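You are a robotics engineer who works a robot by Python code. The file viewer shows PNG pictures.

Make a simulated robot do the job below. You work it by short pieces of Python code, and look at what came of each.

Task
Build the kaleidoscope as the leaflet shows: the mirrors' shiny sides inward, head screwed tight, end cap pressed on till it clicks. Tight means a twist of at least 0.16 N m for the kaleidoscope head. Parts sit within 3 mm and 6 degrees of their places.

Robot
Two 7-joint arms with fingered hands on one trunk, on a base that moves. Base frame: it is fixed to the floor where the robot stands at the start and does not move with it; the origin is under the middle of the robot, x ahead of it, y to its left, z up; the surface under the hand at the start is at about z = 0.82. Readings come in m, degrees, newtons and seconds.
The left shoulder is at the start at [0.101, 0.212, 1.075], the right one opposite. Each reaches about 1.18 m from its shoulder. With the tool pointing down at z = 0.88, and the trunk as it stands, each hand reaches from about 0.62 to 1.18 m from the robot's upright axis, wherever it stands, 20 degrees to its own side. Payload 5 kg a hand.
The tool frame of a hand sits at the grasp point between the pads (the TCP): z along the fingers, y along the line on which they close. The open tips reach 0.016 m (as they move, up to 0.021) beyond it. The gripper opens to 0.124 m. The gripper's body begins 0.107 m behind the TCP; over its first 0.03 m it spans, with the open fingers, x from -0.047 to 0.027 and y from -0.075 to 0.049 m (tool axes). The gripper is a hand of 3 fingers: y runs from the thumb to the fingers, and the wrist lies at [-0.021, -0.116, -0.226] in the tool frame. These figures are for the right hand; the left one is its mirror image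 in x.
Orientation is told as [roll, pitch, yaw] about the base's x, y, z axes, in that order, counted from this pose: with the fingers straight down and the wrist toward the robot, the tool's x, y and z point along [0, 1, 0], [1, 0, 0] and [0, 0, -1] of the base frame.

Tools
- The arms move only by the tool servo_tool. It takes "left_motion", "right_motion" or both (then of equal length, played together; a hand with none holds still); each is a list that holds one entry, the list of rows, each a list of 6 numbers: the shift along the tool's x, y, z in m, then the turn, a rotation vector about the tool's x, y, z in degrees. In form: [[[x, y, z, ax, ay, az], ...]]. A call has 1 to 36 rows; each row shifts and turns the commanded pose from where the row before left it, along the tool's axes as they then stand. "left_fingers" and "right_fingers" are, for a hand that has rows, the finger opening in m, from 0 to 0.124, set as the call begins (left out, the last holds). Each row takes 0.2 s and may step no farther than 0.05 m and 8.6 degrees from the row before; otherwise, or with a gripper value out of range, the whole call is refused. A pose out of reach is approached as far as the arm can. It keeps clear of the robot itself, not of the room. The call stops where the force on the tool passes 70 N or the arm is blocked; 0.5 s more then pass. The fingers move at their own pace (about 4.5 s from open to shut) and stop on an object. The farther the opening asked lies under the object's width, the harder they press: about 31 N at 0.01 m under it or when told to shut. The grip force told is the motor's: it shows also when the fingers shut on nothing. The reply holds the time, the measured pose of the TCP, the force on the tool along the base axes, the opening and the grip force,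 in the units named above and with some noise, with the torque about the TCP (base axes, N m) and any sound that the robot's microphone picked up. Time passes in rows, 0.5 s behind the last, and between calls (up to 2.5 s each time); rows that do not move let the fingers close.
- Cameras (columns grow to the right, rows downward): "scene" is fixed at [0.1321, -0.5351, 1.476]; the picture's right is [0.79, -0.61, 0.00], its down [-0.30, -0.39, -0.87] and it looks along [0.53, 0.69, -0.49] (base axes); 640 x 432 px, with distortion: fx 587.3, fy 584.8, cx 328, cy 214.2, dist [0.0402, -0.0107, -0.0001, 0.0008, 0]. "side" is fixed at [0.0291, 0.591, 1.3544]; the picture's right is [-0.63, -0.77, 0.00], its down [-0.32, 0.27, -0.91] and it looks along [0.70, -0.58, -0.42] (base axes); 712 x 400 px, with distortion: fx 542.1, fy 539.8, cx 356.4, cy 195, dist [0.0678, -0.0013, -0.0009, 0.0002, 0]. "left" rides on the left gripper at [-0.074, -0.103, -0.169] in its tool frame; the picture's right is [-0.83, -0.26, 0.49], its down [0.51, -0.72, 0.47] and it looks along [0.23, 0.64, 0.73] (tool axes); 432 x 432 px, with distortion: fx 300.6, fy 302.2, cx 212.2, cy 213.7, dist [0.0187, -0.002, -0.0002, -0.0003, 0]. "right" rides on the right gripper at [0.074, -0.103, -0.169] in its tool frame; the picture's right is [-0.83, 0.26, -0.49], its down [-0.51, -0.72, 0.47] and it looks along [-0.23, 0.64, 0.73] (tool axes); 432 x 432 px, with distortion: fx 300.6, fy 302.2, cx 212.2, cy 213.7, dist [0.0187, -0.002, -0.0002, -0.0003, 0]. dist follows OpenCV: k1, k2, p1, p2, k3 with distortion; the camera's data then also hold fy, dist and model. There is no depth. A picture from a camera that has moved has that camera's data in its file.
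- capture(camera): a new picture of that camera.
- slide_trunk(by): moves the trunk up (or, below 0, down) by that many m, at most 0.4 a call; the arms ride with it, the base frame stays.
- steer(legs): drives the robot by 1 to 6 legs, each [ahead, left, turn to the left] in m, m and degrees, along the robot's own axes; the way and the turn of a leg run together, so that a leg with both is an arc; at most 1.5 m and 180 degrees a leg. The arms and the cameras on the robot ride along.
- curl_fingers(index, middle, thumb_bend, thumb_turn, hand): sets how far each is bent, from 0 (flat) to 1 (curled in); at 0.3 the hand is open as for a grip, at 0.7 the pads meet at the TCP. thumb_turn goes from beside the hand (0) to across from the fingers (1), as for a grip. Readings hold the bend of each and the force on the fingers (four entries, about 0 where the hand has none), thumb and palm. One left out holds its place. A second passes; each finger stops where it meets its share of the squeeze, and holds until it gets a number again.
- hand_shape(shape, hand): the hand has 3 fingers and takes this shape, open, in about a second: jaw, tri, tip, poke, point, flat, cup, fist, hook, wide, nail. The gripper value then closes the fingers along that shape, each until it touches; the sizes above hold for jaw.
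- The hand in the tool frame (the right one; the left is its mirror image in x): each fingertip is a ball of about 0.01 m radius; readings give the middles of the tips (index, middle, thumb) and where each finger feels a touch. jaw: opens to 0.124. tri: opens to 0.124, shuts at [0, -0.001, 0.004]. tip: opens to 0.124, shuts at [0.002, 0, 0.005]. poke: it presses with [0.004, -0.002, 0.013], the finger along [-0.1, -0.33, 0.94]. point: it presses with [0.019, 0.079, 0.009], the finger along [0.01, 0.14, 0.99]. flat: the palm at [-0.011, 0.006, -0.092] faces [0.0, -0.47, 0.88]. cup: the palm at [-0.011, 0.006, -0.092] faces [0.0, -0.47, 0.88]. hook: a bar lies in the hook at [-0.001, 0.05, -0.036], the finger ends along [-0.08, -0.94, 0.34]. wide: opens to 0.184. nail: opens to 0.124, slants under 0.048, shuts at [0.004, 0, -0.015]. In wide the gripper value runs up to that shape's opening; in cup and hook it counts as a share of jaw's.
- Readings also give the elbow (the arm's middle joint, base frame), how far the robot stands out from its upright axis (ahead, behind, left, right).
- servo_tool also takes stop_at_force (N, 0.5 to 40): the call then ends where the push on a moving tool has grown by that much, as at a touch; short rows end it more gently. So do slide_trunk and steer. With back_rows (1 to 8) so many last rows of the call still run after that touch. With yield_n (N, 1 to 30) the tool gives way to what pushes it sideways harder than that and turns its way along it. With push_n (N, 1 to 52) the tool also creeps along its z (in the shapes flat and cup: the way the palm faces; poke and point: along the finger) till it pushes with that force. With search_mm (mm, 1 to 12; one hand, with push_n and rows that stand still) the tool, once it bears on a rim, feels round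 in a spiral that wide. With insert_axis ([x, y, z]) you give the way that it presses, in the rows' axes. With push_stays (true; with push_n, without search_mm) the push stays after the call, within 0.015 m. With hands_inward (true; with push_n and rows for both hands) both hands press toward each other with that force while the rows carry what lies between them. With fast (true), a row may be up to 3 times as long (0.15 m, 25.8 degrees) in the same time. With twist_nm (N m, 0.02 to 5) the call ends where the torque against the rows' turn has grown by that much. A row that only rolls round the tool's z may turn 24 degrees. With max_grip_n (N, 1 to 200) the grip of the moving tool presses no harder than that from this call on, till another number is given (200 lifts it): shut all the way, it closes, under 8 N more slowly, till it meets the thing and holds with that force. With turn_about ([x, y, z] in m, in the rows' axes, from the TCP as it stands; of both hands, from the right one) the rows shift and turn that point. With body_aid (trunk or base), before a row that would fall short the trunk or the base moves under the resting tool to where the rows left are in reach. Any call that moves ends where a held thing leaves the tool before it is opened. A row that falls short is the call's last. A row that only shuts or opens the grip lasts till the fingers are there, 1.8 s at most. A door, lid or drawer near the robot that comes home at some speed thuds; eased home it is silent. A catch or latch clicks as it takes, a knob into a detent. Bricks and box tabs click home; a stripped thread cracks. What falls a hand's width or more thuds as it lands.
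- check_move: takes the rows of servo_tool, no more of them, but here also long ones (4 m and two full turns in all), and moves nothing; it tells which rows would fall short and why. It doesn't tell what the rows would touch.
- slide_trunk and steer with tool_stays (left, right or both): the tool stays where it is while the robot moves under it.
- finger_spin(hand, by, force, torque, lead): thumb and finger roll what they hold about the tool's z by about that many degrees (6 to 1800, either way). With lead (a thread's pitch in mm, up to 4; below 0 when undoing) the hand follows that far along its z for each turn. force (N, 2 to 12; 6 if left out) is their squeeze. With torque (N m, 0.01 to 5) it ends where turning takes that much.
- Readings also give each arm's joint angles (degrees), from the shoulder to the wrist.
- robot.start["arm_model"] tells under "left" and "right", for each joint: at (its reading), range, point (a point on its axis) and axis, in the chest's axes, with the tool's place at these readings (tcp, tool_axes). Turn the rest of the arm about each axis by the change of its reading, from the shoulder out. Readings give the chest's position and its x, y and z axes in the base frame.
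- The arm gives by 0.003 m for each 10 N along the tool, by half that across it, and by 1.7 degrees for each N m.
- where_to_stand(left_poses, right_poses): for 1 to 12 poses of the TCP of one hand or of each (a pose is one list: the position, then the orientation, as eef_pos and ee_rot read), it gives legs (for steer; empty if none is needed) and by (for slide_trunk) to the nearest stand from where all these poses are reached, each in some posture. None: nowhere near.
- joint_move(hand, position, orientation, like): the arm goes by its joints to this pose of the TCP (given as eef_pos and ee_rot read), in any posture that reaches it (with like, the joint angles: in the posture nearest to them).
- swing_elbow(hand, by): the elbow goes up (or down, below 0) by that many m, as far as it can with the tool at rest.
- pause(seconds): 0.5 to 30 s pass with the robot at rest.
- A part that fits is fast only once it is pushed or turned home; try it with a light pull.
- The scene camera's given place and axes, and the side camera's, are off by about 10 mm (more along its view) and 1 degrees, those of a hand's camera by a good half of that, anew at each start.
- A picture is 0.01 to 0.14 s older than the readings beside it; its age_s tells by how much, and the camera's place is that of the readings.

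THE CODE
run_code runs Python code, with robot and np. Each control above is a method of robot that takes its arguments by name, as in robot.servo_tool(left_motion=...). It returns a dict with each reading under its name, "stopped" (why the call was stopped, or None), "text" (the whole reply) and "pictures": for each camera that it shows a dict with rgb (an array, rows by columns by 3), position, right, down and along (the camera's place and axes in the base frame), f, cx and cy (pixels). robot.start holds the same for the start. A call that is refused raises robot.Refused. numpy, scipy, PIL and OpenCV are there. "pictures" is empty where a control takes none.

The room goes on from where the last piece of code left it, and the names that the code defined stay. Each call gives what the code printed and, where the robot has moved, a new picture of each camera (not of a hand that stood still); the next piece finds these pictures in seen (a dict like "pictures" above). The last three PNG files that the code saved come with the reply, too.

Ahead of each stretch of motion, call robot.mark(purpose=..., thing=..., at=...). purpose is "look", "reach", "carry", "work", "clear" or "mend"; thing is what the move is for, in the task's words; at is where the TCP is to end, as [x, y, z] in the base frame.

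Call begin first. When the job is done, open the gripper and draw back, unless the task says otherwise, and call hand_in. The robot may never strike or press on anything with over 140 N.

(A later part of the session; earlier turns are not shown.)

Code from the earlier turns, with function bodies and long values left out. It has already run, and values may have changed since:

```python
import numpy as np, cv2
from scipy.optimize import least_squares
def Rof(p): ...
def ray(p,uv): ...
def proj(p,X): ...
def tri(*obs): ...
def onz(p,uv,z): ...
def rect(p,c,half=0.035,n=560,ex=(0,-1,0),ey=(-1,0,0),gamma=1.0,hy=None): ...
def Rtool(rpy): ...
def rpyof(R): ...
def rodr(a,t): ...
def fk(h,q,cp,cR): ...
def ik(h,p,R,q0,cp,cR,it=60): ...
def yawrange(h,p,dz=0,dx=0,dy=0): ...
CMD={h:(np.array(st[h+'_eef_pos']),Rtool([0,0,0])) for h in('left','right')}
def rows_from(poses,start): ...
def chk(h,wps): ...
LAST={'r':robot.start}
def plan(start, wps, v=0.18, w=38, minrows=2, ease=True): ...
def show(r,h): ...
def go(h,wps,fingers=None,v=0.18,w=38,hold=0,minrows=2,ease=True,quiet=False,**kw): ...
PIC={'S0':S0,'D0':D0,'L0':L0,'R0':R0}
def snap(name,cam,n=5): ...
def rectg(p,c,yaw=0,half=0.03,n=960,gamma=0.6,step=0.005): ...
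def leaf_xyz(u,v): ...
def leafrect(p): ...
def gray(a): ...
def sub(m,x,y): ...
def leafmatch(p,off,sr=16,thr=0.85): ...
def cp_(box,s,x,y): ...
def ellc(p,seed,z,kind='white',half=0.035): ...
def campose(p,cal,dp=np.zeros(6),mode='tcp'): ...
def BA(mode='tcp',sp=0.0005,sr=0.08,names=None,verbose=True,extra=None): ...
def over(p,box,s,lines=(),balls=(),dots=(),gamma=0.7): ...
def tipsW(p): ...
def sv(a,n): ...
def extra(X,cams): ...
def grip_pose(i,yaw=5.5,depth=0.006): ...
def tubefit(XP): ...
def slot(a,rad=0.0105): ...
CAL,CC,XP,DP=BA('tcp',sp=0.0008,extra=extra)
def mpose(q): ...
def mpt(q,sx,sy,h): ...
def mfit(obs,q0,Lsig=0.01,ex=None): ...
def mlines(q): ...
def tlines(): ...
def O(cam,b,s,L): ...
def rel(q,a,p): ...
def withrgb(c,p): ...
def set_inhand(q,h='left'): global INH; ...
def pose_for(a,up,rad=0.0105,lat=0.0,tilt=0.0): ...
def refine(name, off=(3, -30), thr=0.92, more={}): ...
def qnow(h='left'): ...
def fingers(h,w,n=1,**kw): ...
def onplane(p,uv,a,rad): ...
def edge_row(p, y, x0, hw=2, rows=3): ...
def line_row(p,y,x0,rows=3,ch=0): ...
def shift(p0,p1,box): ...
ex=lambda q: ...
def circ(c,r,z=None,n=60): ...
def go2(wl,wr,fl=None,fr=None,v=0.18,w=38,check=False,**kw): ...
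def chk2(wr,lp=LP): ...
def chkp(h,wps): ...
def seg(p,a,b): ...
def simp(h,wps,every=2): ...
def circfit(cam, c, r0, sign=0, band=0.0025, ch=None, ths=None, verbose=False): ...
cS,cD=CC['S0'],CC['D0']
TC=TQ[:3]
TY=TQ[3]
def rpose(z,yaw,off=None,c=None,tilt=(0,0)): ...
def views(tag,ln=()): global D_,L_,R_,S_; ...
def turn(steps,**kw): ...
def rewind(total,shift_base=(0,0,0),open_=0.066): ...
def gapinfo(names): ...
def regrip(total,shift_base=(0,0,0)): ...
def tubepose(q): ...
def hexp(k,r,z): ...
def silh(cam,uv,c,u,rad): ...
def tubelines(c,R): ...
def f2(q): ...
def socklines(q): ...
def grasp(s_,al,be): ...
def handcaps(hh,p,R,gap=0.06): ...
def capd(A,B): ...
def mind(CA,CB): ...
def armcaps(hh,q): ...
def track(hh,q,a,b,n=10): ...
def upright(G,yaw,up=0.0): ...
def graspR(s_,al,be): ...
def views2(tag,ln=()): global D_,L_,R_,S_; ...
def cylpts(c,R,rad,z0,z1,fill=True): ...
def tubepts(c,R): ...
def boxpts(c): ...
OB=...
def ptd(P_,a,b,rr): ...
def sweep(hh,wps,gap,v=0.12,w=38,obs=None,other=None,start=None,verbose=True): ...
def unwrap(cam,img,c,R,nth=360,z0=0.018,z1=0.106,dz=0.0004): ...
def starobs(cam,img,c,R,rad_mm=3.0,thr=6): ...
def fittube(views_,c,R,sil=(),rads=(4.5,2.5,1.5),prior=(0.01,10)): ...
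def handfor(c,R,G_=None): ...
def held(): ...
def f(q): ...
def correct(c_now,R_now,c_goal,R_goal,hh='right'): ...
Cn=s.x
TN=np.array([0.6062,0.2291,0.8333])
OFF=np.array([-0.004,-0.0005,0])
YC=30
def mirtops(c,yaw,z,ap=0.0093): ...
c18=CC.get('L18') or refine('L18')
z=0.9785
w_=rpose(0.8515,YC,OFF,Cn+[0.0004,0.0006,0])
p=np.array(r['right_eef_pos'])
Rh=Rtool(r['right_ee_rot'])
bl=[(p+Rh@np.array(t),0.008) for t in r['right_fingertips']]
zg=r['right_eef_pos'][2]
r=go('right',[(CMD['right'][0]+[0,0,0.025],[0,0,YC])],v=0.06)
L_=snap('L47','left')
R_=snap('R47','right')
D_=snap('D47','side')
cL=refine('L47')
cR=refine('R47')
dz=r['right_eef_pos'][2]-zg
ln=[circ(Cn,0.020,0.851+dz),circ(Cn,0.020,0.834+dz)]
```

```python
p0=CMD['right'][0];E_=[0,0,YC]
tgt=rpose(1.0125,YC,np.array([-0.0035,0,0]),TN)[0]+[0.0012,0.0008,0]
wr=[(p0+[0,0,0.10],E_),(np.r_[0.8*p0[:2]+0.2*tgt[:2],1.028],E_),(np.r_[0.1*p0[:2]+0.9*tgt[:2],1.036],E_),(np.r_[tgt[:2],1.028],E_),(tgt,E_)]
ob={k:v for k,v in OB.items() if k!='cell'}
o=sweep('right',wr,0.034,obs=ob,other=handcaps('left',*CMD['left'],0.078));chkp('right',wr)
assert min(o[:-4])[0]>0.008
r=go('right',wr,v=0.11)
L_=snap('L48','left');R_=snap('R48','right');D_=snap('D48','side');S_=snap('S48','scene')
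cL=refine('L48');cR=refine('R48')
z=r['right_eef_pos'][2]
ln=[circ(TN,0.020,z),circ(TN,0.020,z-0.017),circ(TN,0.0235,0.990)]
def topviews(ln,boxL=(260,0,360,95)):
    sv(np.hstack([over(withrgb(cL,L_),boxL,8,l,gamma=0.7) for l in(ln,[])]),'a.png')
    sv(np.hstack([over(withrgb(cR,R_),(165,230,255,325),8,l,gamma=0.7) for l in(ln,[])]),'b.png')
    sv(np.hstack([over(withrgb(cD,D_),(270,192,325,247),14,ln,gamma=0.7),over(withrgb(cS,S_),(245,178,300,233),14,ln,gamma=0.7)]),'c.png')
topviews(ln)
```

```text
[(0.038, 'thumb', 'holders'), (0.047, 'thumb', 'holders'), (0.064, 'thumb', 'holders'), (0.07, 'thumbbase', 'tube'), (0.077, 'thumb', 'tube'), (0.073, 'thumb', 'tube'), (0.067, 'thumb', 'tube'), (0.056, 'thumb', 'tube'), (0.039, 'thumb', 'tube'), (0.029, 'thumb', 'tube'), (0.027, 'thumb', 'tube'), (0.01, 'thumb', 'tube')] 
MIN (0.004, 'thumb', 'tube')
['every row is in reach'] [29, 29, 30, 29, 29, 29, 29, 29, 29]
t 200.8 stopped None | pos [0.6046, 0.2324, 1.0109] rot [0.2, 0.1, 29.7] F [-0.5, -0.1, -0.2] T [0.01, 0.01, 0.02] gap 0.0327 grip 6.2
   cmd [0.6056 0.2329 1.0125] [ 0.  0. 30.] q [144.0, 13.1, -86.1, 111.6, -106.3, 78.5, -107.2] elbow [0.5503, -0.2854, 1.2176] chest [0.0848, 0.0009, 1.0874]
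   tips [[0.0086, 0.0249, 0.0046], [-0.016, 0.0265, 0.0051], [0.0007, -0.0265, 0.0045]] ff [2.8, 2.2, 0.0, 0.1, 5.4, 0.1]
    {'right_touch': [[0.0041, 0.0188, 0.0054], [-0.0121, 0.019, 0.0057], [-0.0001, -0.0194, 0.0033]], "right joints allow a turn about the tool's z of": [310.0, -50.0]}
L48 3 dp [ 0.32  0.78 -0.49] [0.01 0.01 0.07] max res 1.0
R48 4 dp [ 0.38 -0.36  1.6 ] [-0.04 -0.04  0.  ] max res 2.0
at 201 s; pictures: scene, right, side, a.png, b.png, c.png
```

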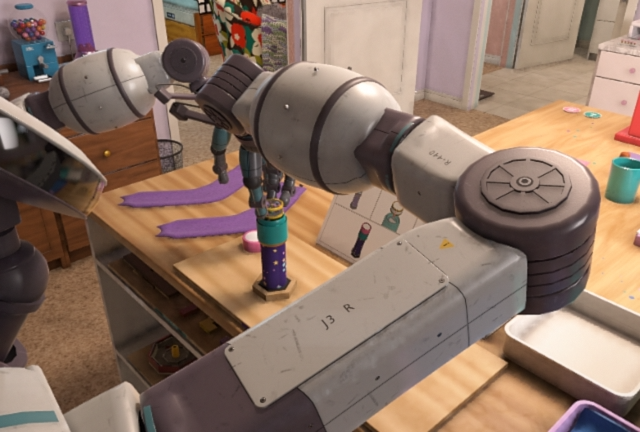

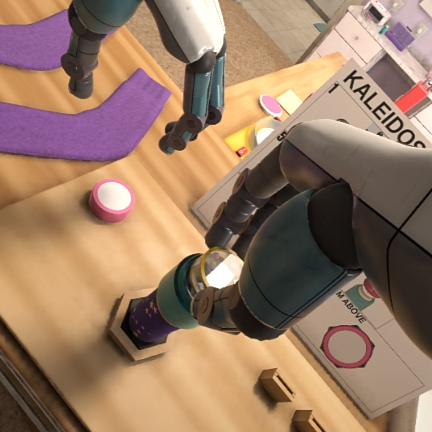

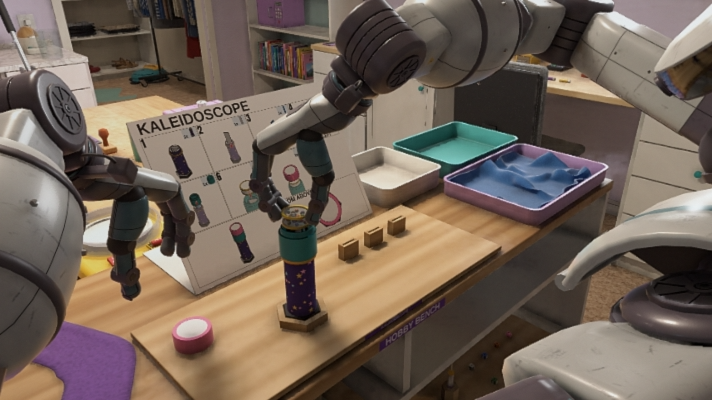

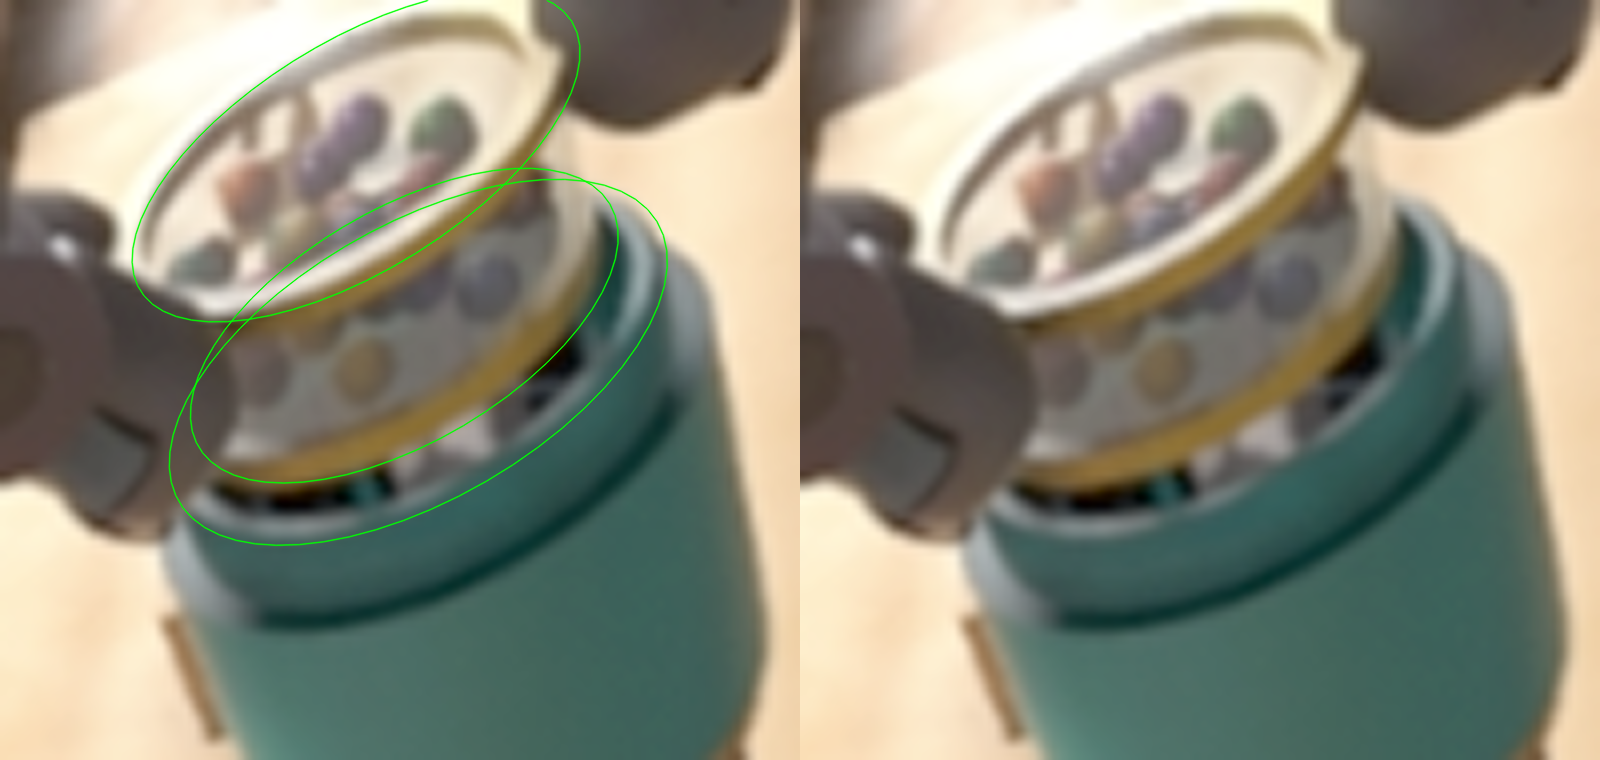

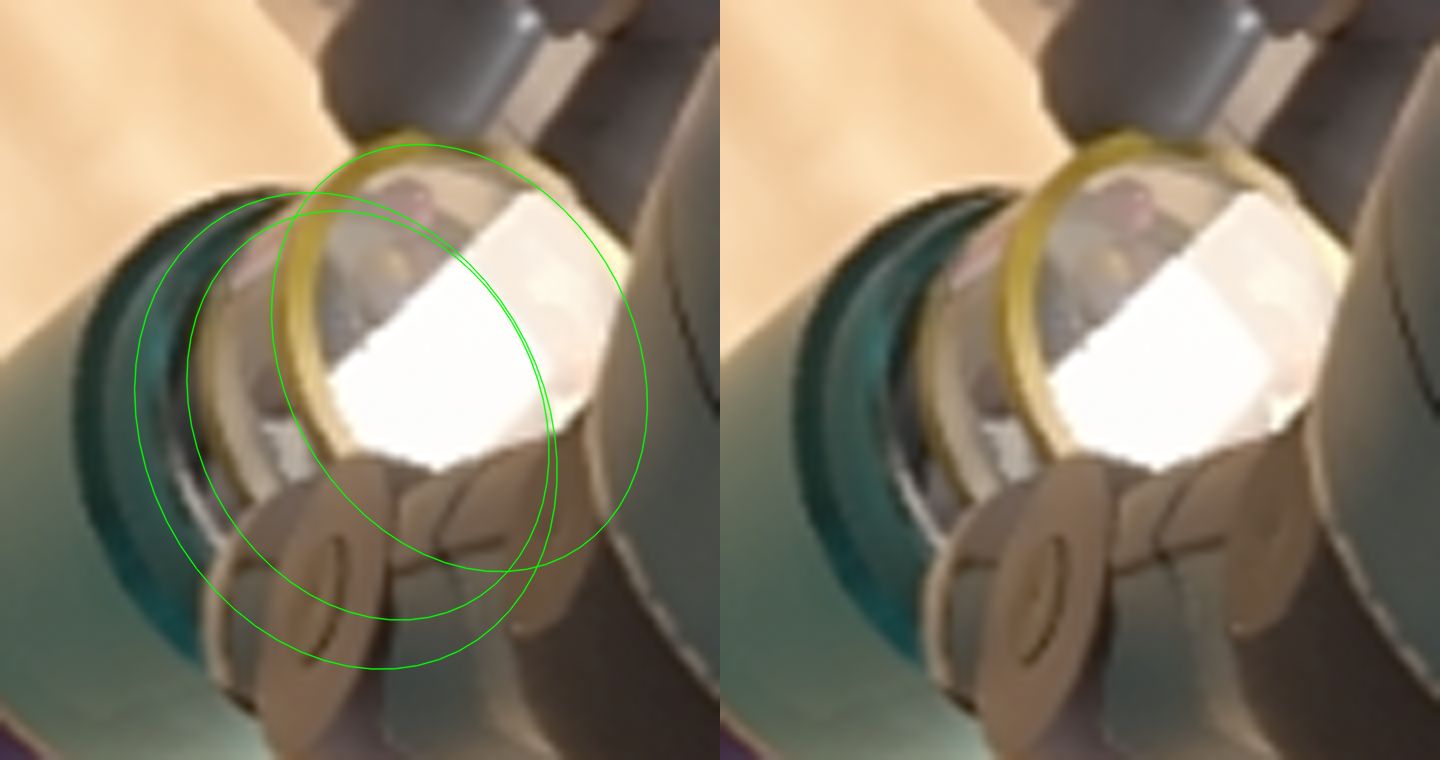

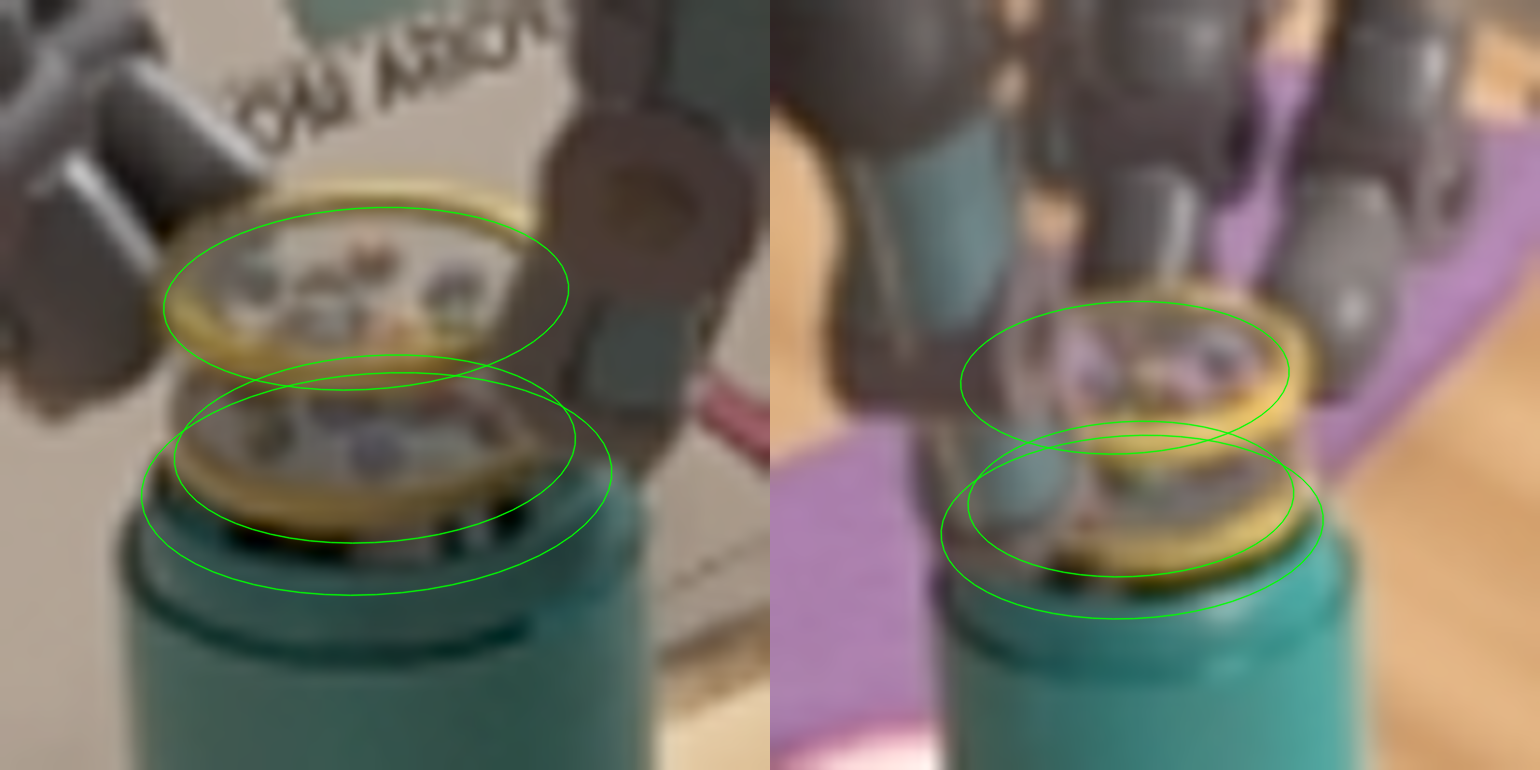

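```python
def edgeobs(cam,pic,c,rad,ths,band=2.2,kind='mag'):
    img=pic['f32'].astype(np.float32);out=[]
    for th in np.radians(ths):
        X=lambda t:np.array([c[0]+rad*np.cos(t),c[1]+rad*np.sin(t),c[2]])
        q=proj(cam,X(th))[0];t=proj(cam,X(th+0.01))[0]-q;t/=np.linalg.norm(t);n=np.array([t[1],-t[0]])
        if n@(q-proj(cam,np.array(c))[0])<0:n=-n
        s=np.arange(-band,band,0.05);P_=(q+s[:,None]*n).astype(np.float32)
        v=cv2.remap(img,P_[None,:,0],P_[None,:,1],cv2.INTER_CUBIC);v=cv2.GaussianBlur(v,(0,0),6)[0];g=np.gradient(v,axis=0)
        sc=np.linalg.norm(g,axis=1) if isinstance(kind,str) else g@np.array(kind,float)
        i=np.argmax(sc)
        if 4<i<len(s)-5: out.append((cam,th,P_[i],n,rad,c[2]))
    return out
def cfit(obs,c,freeR=False):
    def f(q): return np.r_[[(proj(cam,np.array([q[0]+(rad+q[3])*np.cos(th),q[1]+(rad+q[3])*np.sin(th),z+q[2]]))[0]-uv)@n for cam,th,uv,n,rad,z in obs],q[3]/(0.002 if freeR else 1e-5)]
    s=least_squares(f,[c[0],c[1],0,0],x_scale=1e-3,loss='cauchy',f_scale=0.4);print(len(obs),s.x,'med',np.median(np.abs(s.fun)).round(2));return s.x
def az(cam,c):d=cam['position']-c;return np.degrees(np.arctan2(d[1],d[0]))
def silc(cam,pic,c,rad,zs,band=3,kind=(1,0,0)):
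    # lateral offset (m) of a vertical cylinder, seen from cam, both edges
    d=cam['position'][:2]-c[:2];D_=np.linalg.norm(d);a=np.arctan2(d[1],d[0]);b=np.arccos(rad/D_);res=[];img=pic['f32'].astype(np.float32)
    for sg in(1,-1):
        o=[]
        for z in zs:
            rr=np.arange(rad-0.003,rad+0.003,0.00005);X=np.c_[c[0]+rr*np.cos(a+sg*b),c[1]+rr*np.sin(a+sg*b),z+0*rr];q=proj(cam,X).astype(np.float32)
            v=cv2.GaussianBlur(cv2.remap(img,q[None,:,0],q[None,:,1],cv2.INTER_CUBIC),(0,0),5)[0];g=np.gradient(v,axis=0)
            o.append(rr[np.argmax(np.linalg.norm(g,axis=1))])
        res.append(np.median(o))
    return np.array([-np.sin(a),np.cos(a)]),(res[0]-res[1])/2,(res[0]+res[1])/2
for nm,cam,pic in(('L',cL,L_),('D',cD,D_),('S',cS,S_)):
    print(nm,'head',silc(cam,pic,TN,0.0267,np.arange(0.955,0.978,0.002)))
cc=np.array([0.6075,0.2293,0.9945])
for nm,cam,pic,rg in(('L',cL,L_,(-35,85)),('D',cD,D_,(-80,50)),('S',cS,S_,(-10,80)),('R',cR,R_,(-60,10))):
    a=az(cam,cc);o=edgeobs(cam,pic,cc,0.020,a+np.arange(*rg,5),kind=(-1,-0.3,0.3))
    t=np.array([-np.sin(np.radians(a)),np.cos(np.radians(a))])
    def f(q): return [(proj(cam,np.array([TN[0]+q[0]*t[0]+rad*np.cos(th),TN[1]+q[0]*t[1]+rad*np.sin(th),z+q[1]]))[0]-uv)@n for cam,th,uv,n,rad,z in o]
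    s=least_squares(f,[0,0],x_scale=1e-3,loss='cauchy',f_scale=0.3);print(nm,'cell',t,s.x,len(o),np.median(np.abs(s.fun)))
```

```text
L head (array([-0.9558, -0.2941]), np.float64(-0.0014750000000000422), np.float64(0.027725000000000118))
D head (array([-0.5255, -0.8508]), np.float64(0.00011250000000000322), np.float64(0.02648750000000008))
S head (array([ 0.8562, -0.5166]), np.float64(0.0005875000000000168), np.float64(0.02571250000000006))
L cell [-0.9542 -0.2993] [-0.0017 -0.0006] 24 0.3330508668339211
D cell [-0.5245 -0.8514] [-0.0007  0.0009] 26 0.06390088876747375
S cell [ 0.8556 -0.5176] [ 0.0018 -0.0005] 18 0.06959133087548003
R cell [-0.0986 -0.9951] [-0.0014  0.0045] 14 0.24882154887474683
at 201 s; pictures: none, as the robot has not moved
```

```python
p0=CMD['right'][0].copy()
r=go('right',[(p0+[-0.0012,0,-0.002],E_),(p0+[-0.0012,0,-0.0115],E_)],v=0.010,stop_at_force=3)
L_=snap('L49','left');R_=snap('R49','right');D_=snap('D49','side');S_=snap('S49','scene')
cL=refine('L49');cR=refine('R49')
TH=TN+[0.0005,-0.0003,0]
ln=[circ(TH,0.020,1.002),circ(TH,0.0235,0.990)]
topviews(ln)
```

```text
t 202.4 stopped None | pos [0.6034, 0.233, 1.0023] rot [0.2, 0.1, 29.7] F [0.1, -0.6, -0.5] T [0.02, 0.01, -0.01] gap 0.0327 grip 5.6
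   cmd [0.6044 0.2329 1.001 ] [ 0.  0. 30.] q [143.3, 13.0, -86.6, 112.1, -107.2, 78.2, -106.6] elbow [0.5554, -0.287, 1.214] chest [0.0848, 0.0008, 1.0874]
   tips [[0.0086, 0.0249, 0.0046], [-0.016, 0.0265, 0.0051], [0.0007, -0.0265, 0.0045]] ff [2.6, 2.4, 0.1, 0.1, 5.5, 0.0]
    {'right_touch': [[0.0055, 0.0191, 0.0055], [-0.0122, 0.0195, 0.0058], [0.0002, -0.0197, 0.0037]], "right joints allow a turn about the tool's z of": [310.0, -50.0]}
L49 3 dp [ 0.22  0.82 -0.39] [-0.01  0.01  0.06] max res 1.2
R49 4 dp [ 0.36 -0.39 -0.  ] [-0.04  0.   -0.  ] max res 0.6
at 202 s; pictures: scene, right, side, a.png, b.png, c.png
```

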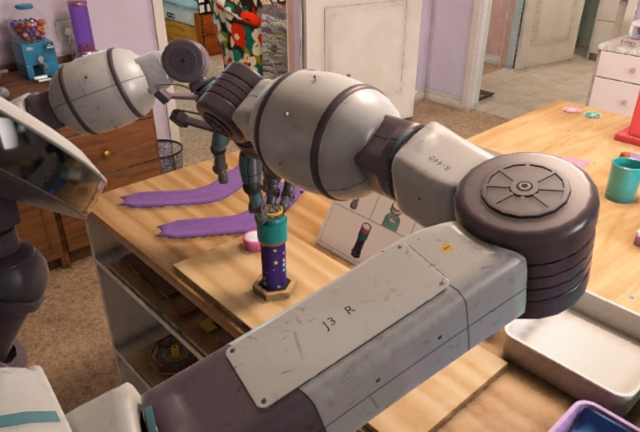

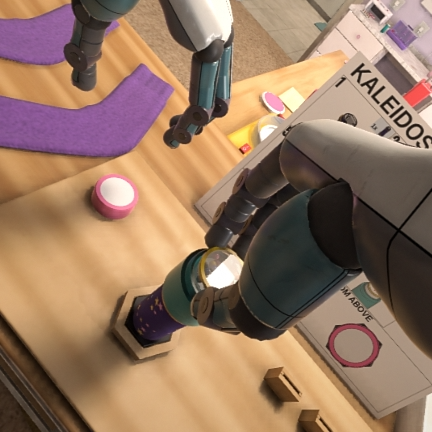

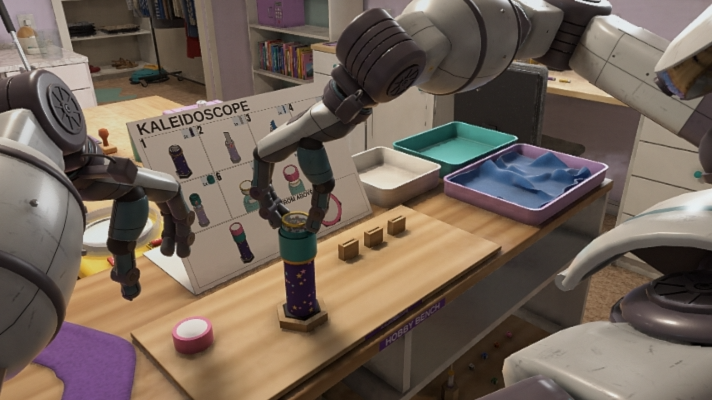

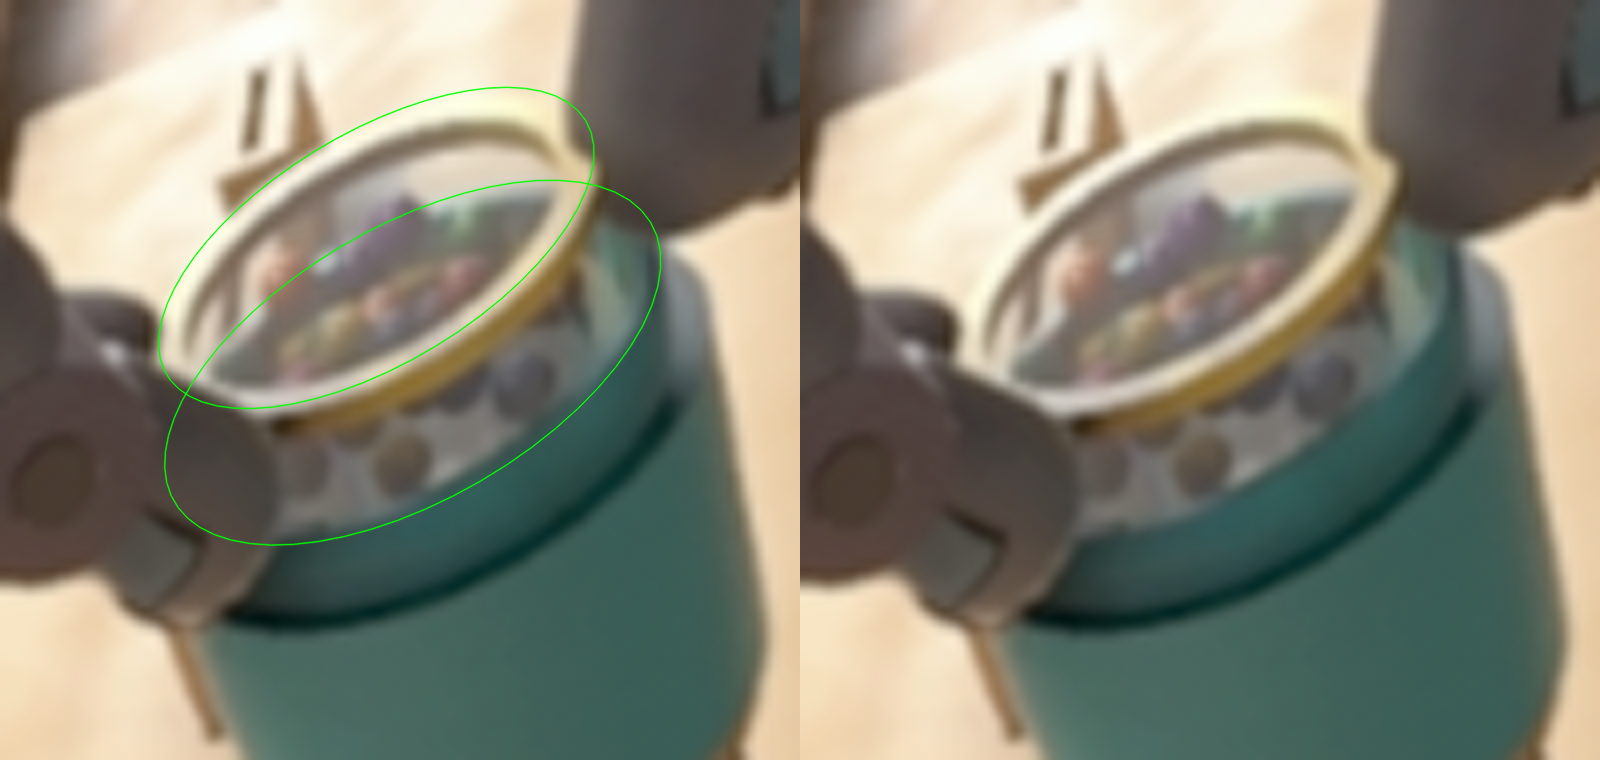

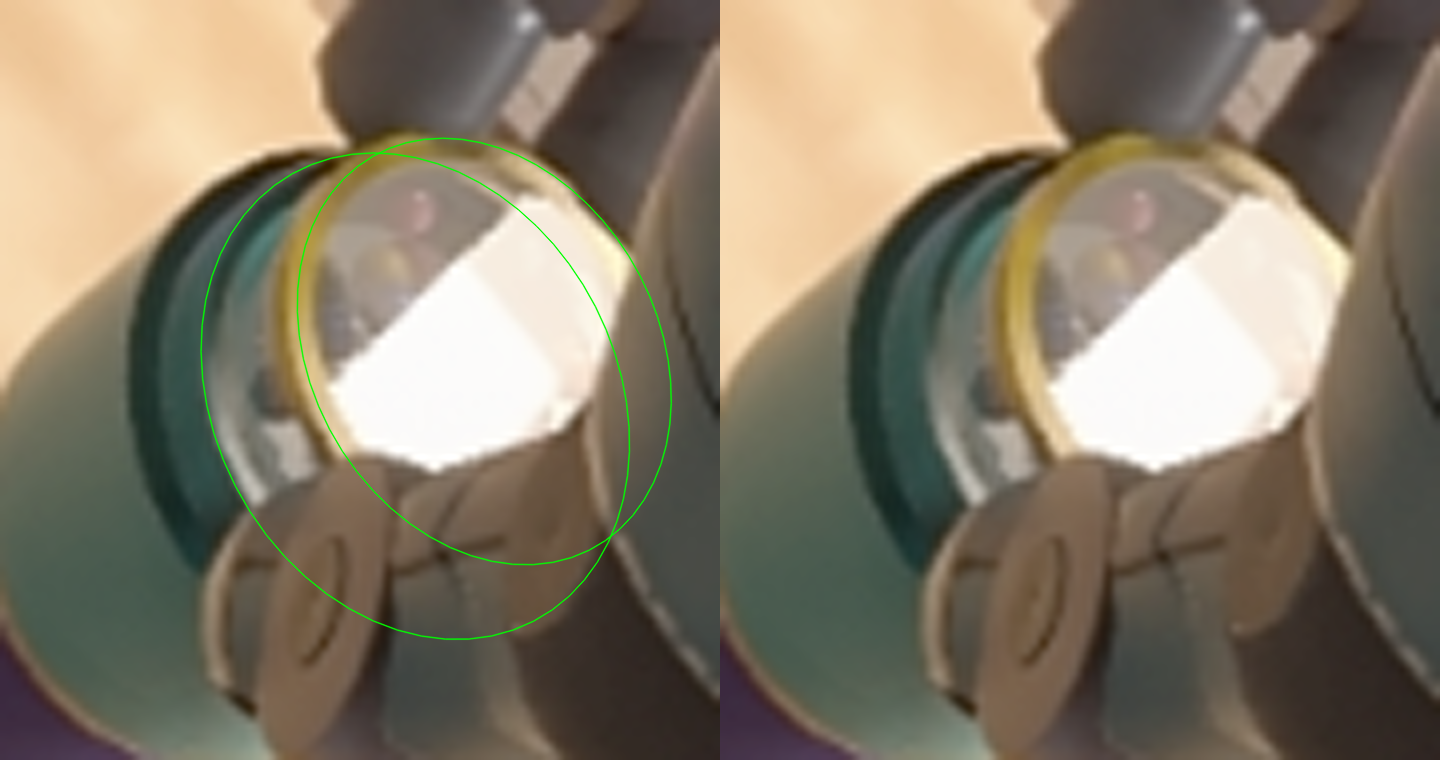

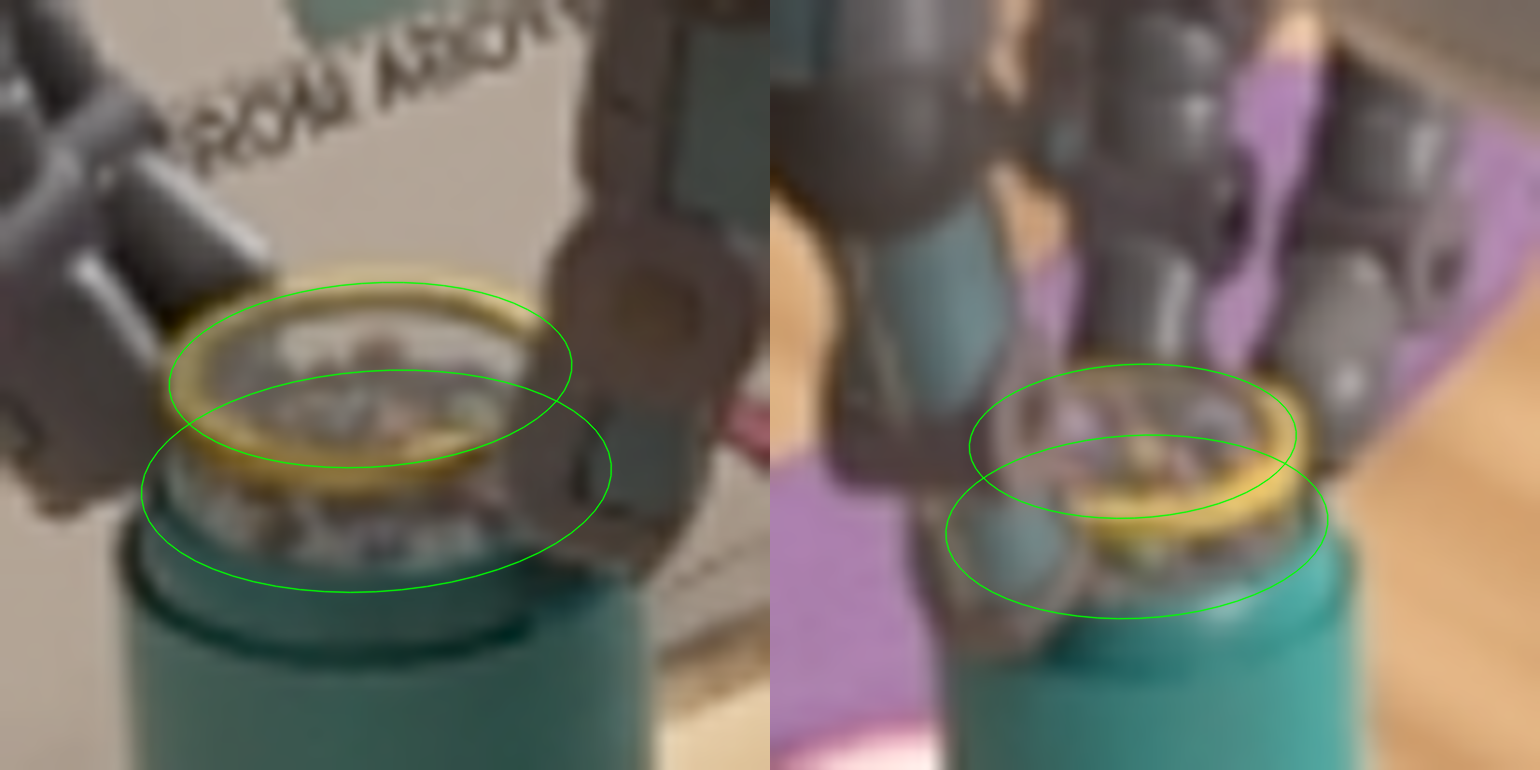

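```python
p0=CMD['right'][0].copy()
r=go('right',[(p0+[0,0,-0.0025],E_)],v=0.004,stop_at_force=2,ease=False,hold=2)
print(r.get('right_mean force'))
L_=snap('L50','left');R_=snap('R50','right');D_=snap('D50','side');S_=snap('S50','scene')
cL=refine('L50');cR=refine('R50')
# cap position
obs=[]
for cam,pic in((cL,L_),(cR,R_),(cD,D_),(cS,PIC['S41'])):
    c_=withrgb(cam,pic);uv,rr=ellc(c_,proj(cam,np.array([0.657,0.379,0.857]))[0],0.857);obs.append((cam,np.array(uv)));print(uv,rr,onz(cam,uv,0.857))
s=least_squares(lambda X:np.concatenate([proj(c_,X)[0]-uv for c_,uv in obs]),[0.657,0.379,0.857]);print(s.x,s.fun);Kn=s.x
sv(np.hstack([over(withrgb(cL,L_),(260,0,360,95),8,ln),over(withrgb(cL,L_),(230,235,330,330),8,[circ(Kn,0.0267,0.857),circ(Kn,0.0267,0.8335)])]),'a.png')
```

```text
t 203.4 stopped stopped in row 3 (right hand): the force on the tool changed by as much as was asked; the commanded pose now lies on the row's line, as far along as the tool got | pos [0.604, 0.234, 1.0017] rot [0.2, 0.2, 29.7] F [0.4, -0.9, 0.5] T [-0.01, -0.05, 0.02] gap 0.0341 grip 5.8
   cmd [0.604  0.234  1.0017] [ 0.2  0.2 29.7] q [143.3, 13.0, -86.7, 112.0, -107.2, 78.2, -106.6] elbow [0.5535, -0.2864, 1.2116] chest [0.0848, 0.0009, 1.0874]
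   tips [[0.0086, 0.0249, 0.0046], [-0.016, 0.0265, 0.0051], [0.0005, -0.028, 0.0033]] ff [2.5, 2.3, 0.0, 0.0, 5.6, 0.0]
    {'right_touch': [[0.0046, 0.0193, 0.0054], [-0.0127, 0.0194, 0.0056], [0.0007, -0.0189, 0.003]], "right joints allow a turn about the tool's z of": [310.0, -50.0], 'stopped in row 3 (right hand)': "the force on the tool changed by as much as was asked; the commanded pose now lies on the row's line, as far along as the tool got"}
None
L50 2 dp [ 0.34  0.74 -0.55] [0.03 0.01 0.06] max res 0.9
R50 4 dp [ 0.33 -0.74  0.42] [-0.02 -0.02 -0.02] max res 0.9
(np.float64(272.1777926060399), np.float64(277.91111650347045)) 0.021255952566999303 [0.6576 0.3789 0.857 ]
(np.float64(117.68619060527203), np.float64(191.36386959295226)) 0.020620409911895576 [0.6575 0.3792 0.857 ]
(np.float64(191.55367899395569), np.float64(327.58566865780824)) 0.02087041988292975 [0.6571 0.379  0.857 ]
(np.float64(255.40101969503783), np.float64(235.77193866627505)) 0.02015081659958581 [0.6584 0.3791 0.857 ]
[0.6576 0.3789 0.857 ] [ 0.0165  0.0731  0.1487  0.1274 -0.1333 -0.1733 -0.2871  0.1622]
at 203 s; pictures: scene, side, a.png
```

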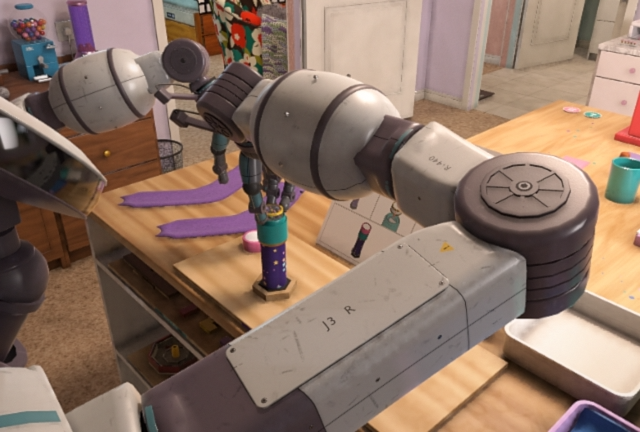

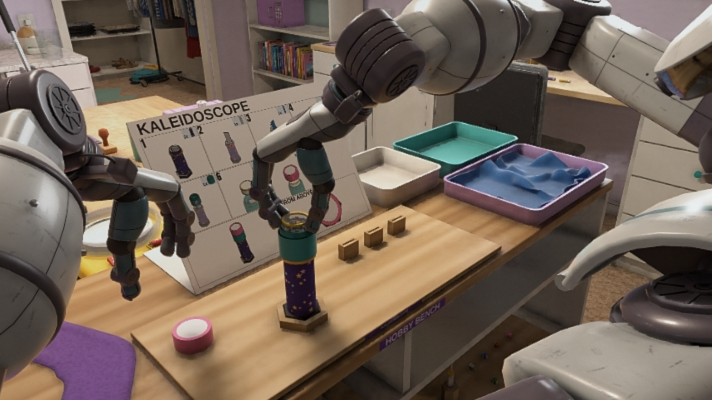

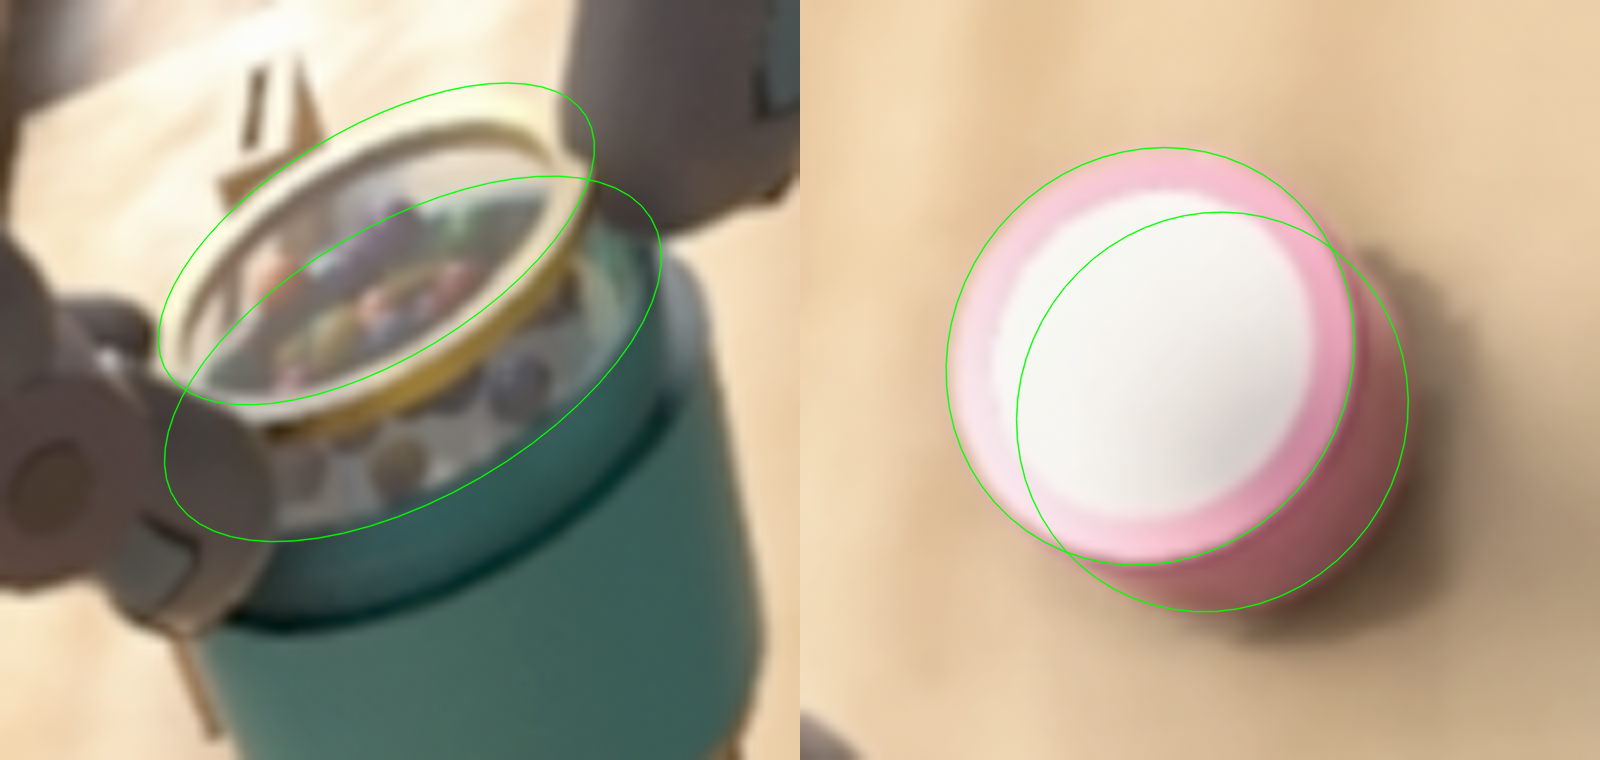

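```python
OB['tube']=np.vstack([tubepts(TN,np.eye(3)),cylpts(TN,np.eye(3),0.02,0.15,0.169)]);OB.pop('cell',None)
p0=CMD['right'][0].copy()
RP=([0.62,0.02,0.99],[0,0,40])
wr=[(p0+[0,0,0.03],E_),(p0+[0.002,-0.02,0.052],E_),([0.612,0.13,1.045],[0,0,34]),RP]
OFL=np.array([0.004,-0.0005,0]);YL=-55
wl=[rpose(0.905,YL,OFL,Kn),rpose(0.88,YL,OFL,Kn)]
o=sweep('right',wr,0.054,other=handcaps('left',*CMD['left'],0.078))
o=sweep('left',wl,0.07)
go2(wl,wr,check=True)
q,ok=track('right',np.array(LAST['r']['right_joint angles']),CMD['right'],(np.array(RP[0]),Rtool(RP[1])))
B={**handcaps('right',np.array(RP[0]),Rtool(RP[1]),0.054),**armcaps('right',q)}
print('sight',mind({'ray':(cS['position'],TN+[0,0,0.17],0.0)},B))
Lp=rpose(1.01,YL,OFL,TN);Lp=(Lp[0],Rtool(Lp[1]));ql,ok=track('left',np.array(LAST['r']['left_joint angles']),CMD['left'],Lp)
A={**handcaps('left',*Lp,0.05),**armcaps('left',ql)}
print(ok,ql,mind(A,B),'sightD',mind({'ray':(cD['position'],TN+[-0.04,0.025,0.19],0.0)},A))
Rr=Rtool(RP[1]);v=Rr.T@(TN+[0,0,0.17]-np.array(RP[0]))-[0.074,-0.103,-0.169];d=v@[-0.23,0.64,0.73];print(212+300*(v@[-0.83,0.26,-0.49])/d,213+300*(v@[-0.51,-0.72,0.47])/d)
```

```text
[(0.003, 'thumb', 'tube'), (0.014, 'thumb', 'tube'), (0.033, 'index', 'tube'), (0.035, 'index', 'tube'), (0.036, 'index', 'tube'), (0.044, 'index', 'tube'), (0.058, 'index', 'tube'), (0.074, 'index', 'tube'), (0.091, 'index', 'tube'), (0.106, 'index', 'tube'), (0.123, 'index', 'tube'), (0.116, 'middle', 'holders')] 
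MIN (0.003, 'thumb', 'tube')
[(0.092, 'index', 'cap'), (0.075, 'index', 'cap'), (0.056, 'index', 'cap'), (0.034, 'thumb', 'cap'), (0.015, 'thumb', 'cap')] 
MIN (0.012, 'thumb', 'cap')
9 every row is in reach
left fingertips at the last pose, as now bent (base frame): [[0.675, 0.333, 0.875], [0.696, 0.347, 0.875], [0.628, 0.418, 0.876]]
right fingertips at the last pose, as now bent (base frame): [[0.634, 0.042, 0.985], [0.651, 0.023, 0.985], [0.599, 0.002, 0.987]]
sight (0.012, 'ray', 'cam')
True [112.489   68.8702 -52.2926 124.2459  99.7078 -76.0887   0.7532] (0.091, 'prox', 'prox') sightD (0.0, 'ray', 'thumb')
90.20495807102576 37.514727769005276
at 203 s; pictures: scene, side
```

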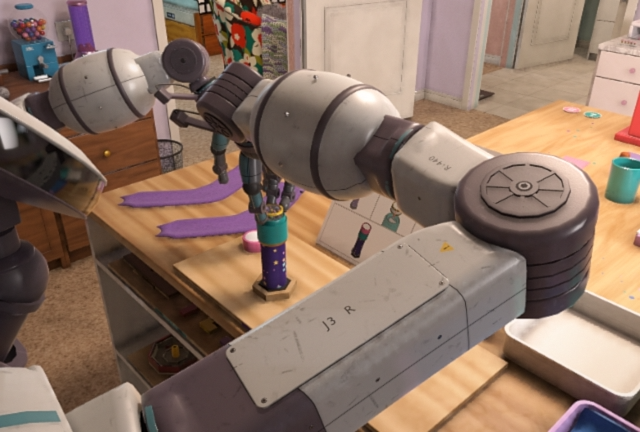

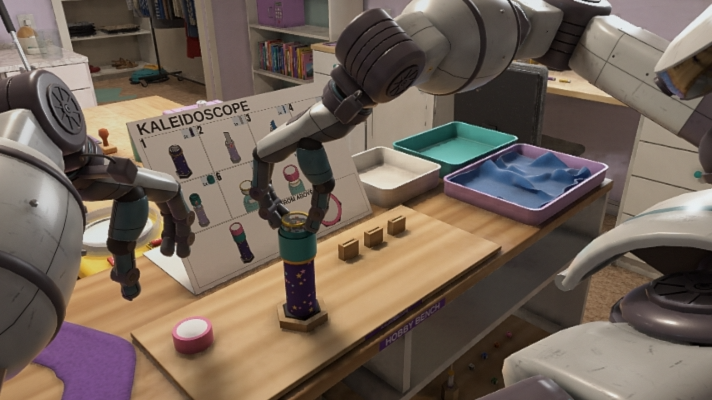

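```python
RP=([0.645,0.02,0.965],[0,0,42])
wr=[(p0+[0,0,0.03],E_),(p0+[0.002,-0.02,0.052],E_),([0.622,0.125,1.04],[0,0,35]),RP]
o=sweep('right',wr,0.054,other=handcaps('left',*CMD['left'],0.078))
robot.mark(purpose='clear',thing='bead cell',at=RP[0])
r=fingers('right',0.058)
assert r['right_finger_gap']>0.05 and max(r['right_finger forces'])<0.6
robot.mark(purpose='reach',thing='end cap',at=[float(x) for x in rpose(0.853,YL,OFL,Kn)[0]])
r=go2(wl,wr,fl=0.07,v=0.12)
L_=snap('L51','left');R_=snap('R51','right');D_=snap('D51','side');S_=snap('S51','scene')
cL=refine('L51');cR=refine('R51')
ln=[circ(TH,0.020,1.0015),circ(TH,0.0235,0.990)]
def around(cam,pic,X,half,s,ln=(),bl=(),gamma=0.7):
    u,v=proj(cam,X)[0].round().astype(int);H_,W_=pic['rgb'].shape[:2];u=int(np.clip(u,half,W_-half));v=int(np.clip(v,half,H_-half))
    return over(withrgb(cam,pic),(u-half,v-half,u+half,v+half),s,ln,bl,gamma=gamma)
XT=TN+[0,0,0.158]
sv(np.hstack([around(cR,R_,XT,50,6,ln),around(cD,D_,XT,30,10,ln),around(cS,S_,XT,25,12,ln)]),'a.png')
p=np.array(r['left_eef_pos']);Rh=Rtool(r['left_ee_rot']);print(Rh.T@(Kn-p))
sv(around(cL,L_,Kn,90,5,[circ(Kn,0.0267,0.857),circ(Kn,0.0267,0.8335)]),'b.png')
```

```text
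[(0.003, 'thumb', 'tube'), (0.014, 'thumb', 'tube'), (0.033, 'index', 'tube'), (0.035, 'index', 'tube'), (0.036, 'index', 'tube'), (0.045, 'index', 'tube'), (0.059, 'index', 'tube'), (0.075, 'index', 'tube'), (0.09, 'index', 'tube'), (0.105, 'index', 'tube'), (0.113, 'middle', 'holders'), (0.095, 'middle', 'holders'), (0.084, 'middle', 'holders')] 
MIN (0.003, 'thumb', 'tube')
t 205.1 stopped None | pos [0.604, 0.234, 1.0017] rot [0.2, 0.1, 29.7] F [0.0, 0.1, -0.2] T [0.0, 0.01, 0.01] gap 0.0562 grip 0.0
   cmd [0.604  0.234  1.0017] [ 0.2  0.2 29.7] q [143.3, 13.0, -86.7, 112.0, -107.3, 78.2, -106.6] elbow [0.5535, -0.2864, 1.2116] chest [0.0849, 0.0009, 1.0874]
   tips [[0.0096, 0.0382, 0.0052], [-0.0157, 0.0376, 0.0055], [0.0003, -0.0397, 0.0034]] ff [0.0, 0.0, 0.0, 0.1, 0.1, 0.0]
    {'left_mean force': [0.03, 0.27, -0.14], 'right_mean force': [-0.26, -0.28, 0.11], "right joints allow a turn about the tool's z of": [310.0, -50.0]}
t 208.1 stopped None | pos [0.6552, 0.3777, 0.8784] rot [0.2, 0.0, -54.8] F [0.2, 0.7, 0.5] T [0.0, 0.05, -0.01] gap 0.0698 grip 0.1
   cmd [0.6546 0.3762 0.88  ] [  0.   0. -55.] q [98.2, 79.7, -54.8, 112.2, 103.6, -64.8, -26.2] elbow [0.2126, 0.6775, 1.0404] chest [0.0852, 0.0001, 1.0892]
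   tips [[-0.009, 0.0442, 0.0054], [0.016, 0.0452, 0.0049], [-0.0002, -0.0463, 0.0033]] ff [0.0, 0.0, 0.1, 0.0, 0.1, 0.1]
    {"left joints allow a turn about the tool's z of": [160.0, -180.0], "right joints allow a turn about the tool's z of": [330.0, -20.0]}
t 208.1 stopped None | pos [0.6445, 0.0191, 0.9653] rot [0.0, -0.3, 41.9] F [0.3, -0.3, -0.6] T [-0.03, -0.01, -0.03] gap 0.0561 grip 0.1
   cmd [0.645 0.02  0.965] [ 0.  0. 42.] q [135.5, 41.9, -84.7, 122.9, -103.3, 67.5, -136.2] elbow [0.4727, -0.5049, 1.1379] chest [0.0852, 0.0001, 1.0892]
   tips [[0.0096, 0.0382, 0.0052], [-0.0157, 0.0376, 0.0055], [0.0003, -0.0397, 0.0034]] ff [0.0, 0.0, 0.1, 0.0, 0.0, 0.0]
    {"left joints allow a turn about the tool's z of": [160.0, -180.0], "right joints allow a turn about the tool's z of": [330.0, -20.0]}
L51 4 dp [ 0.37 -0.2   0.89] [-0.03 -0.02  0.02] max res 1.1
R51 10 dp [ 0.56 -0.6   0.99] [ 0.06 -0.02 -0.03] max res 1.2
[0.0026 0.0004 0.0214]
at 208 s; pictures: scene, right, left, side, a.png, b.png
```

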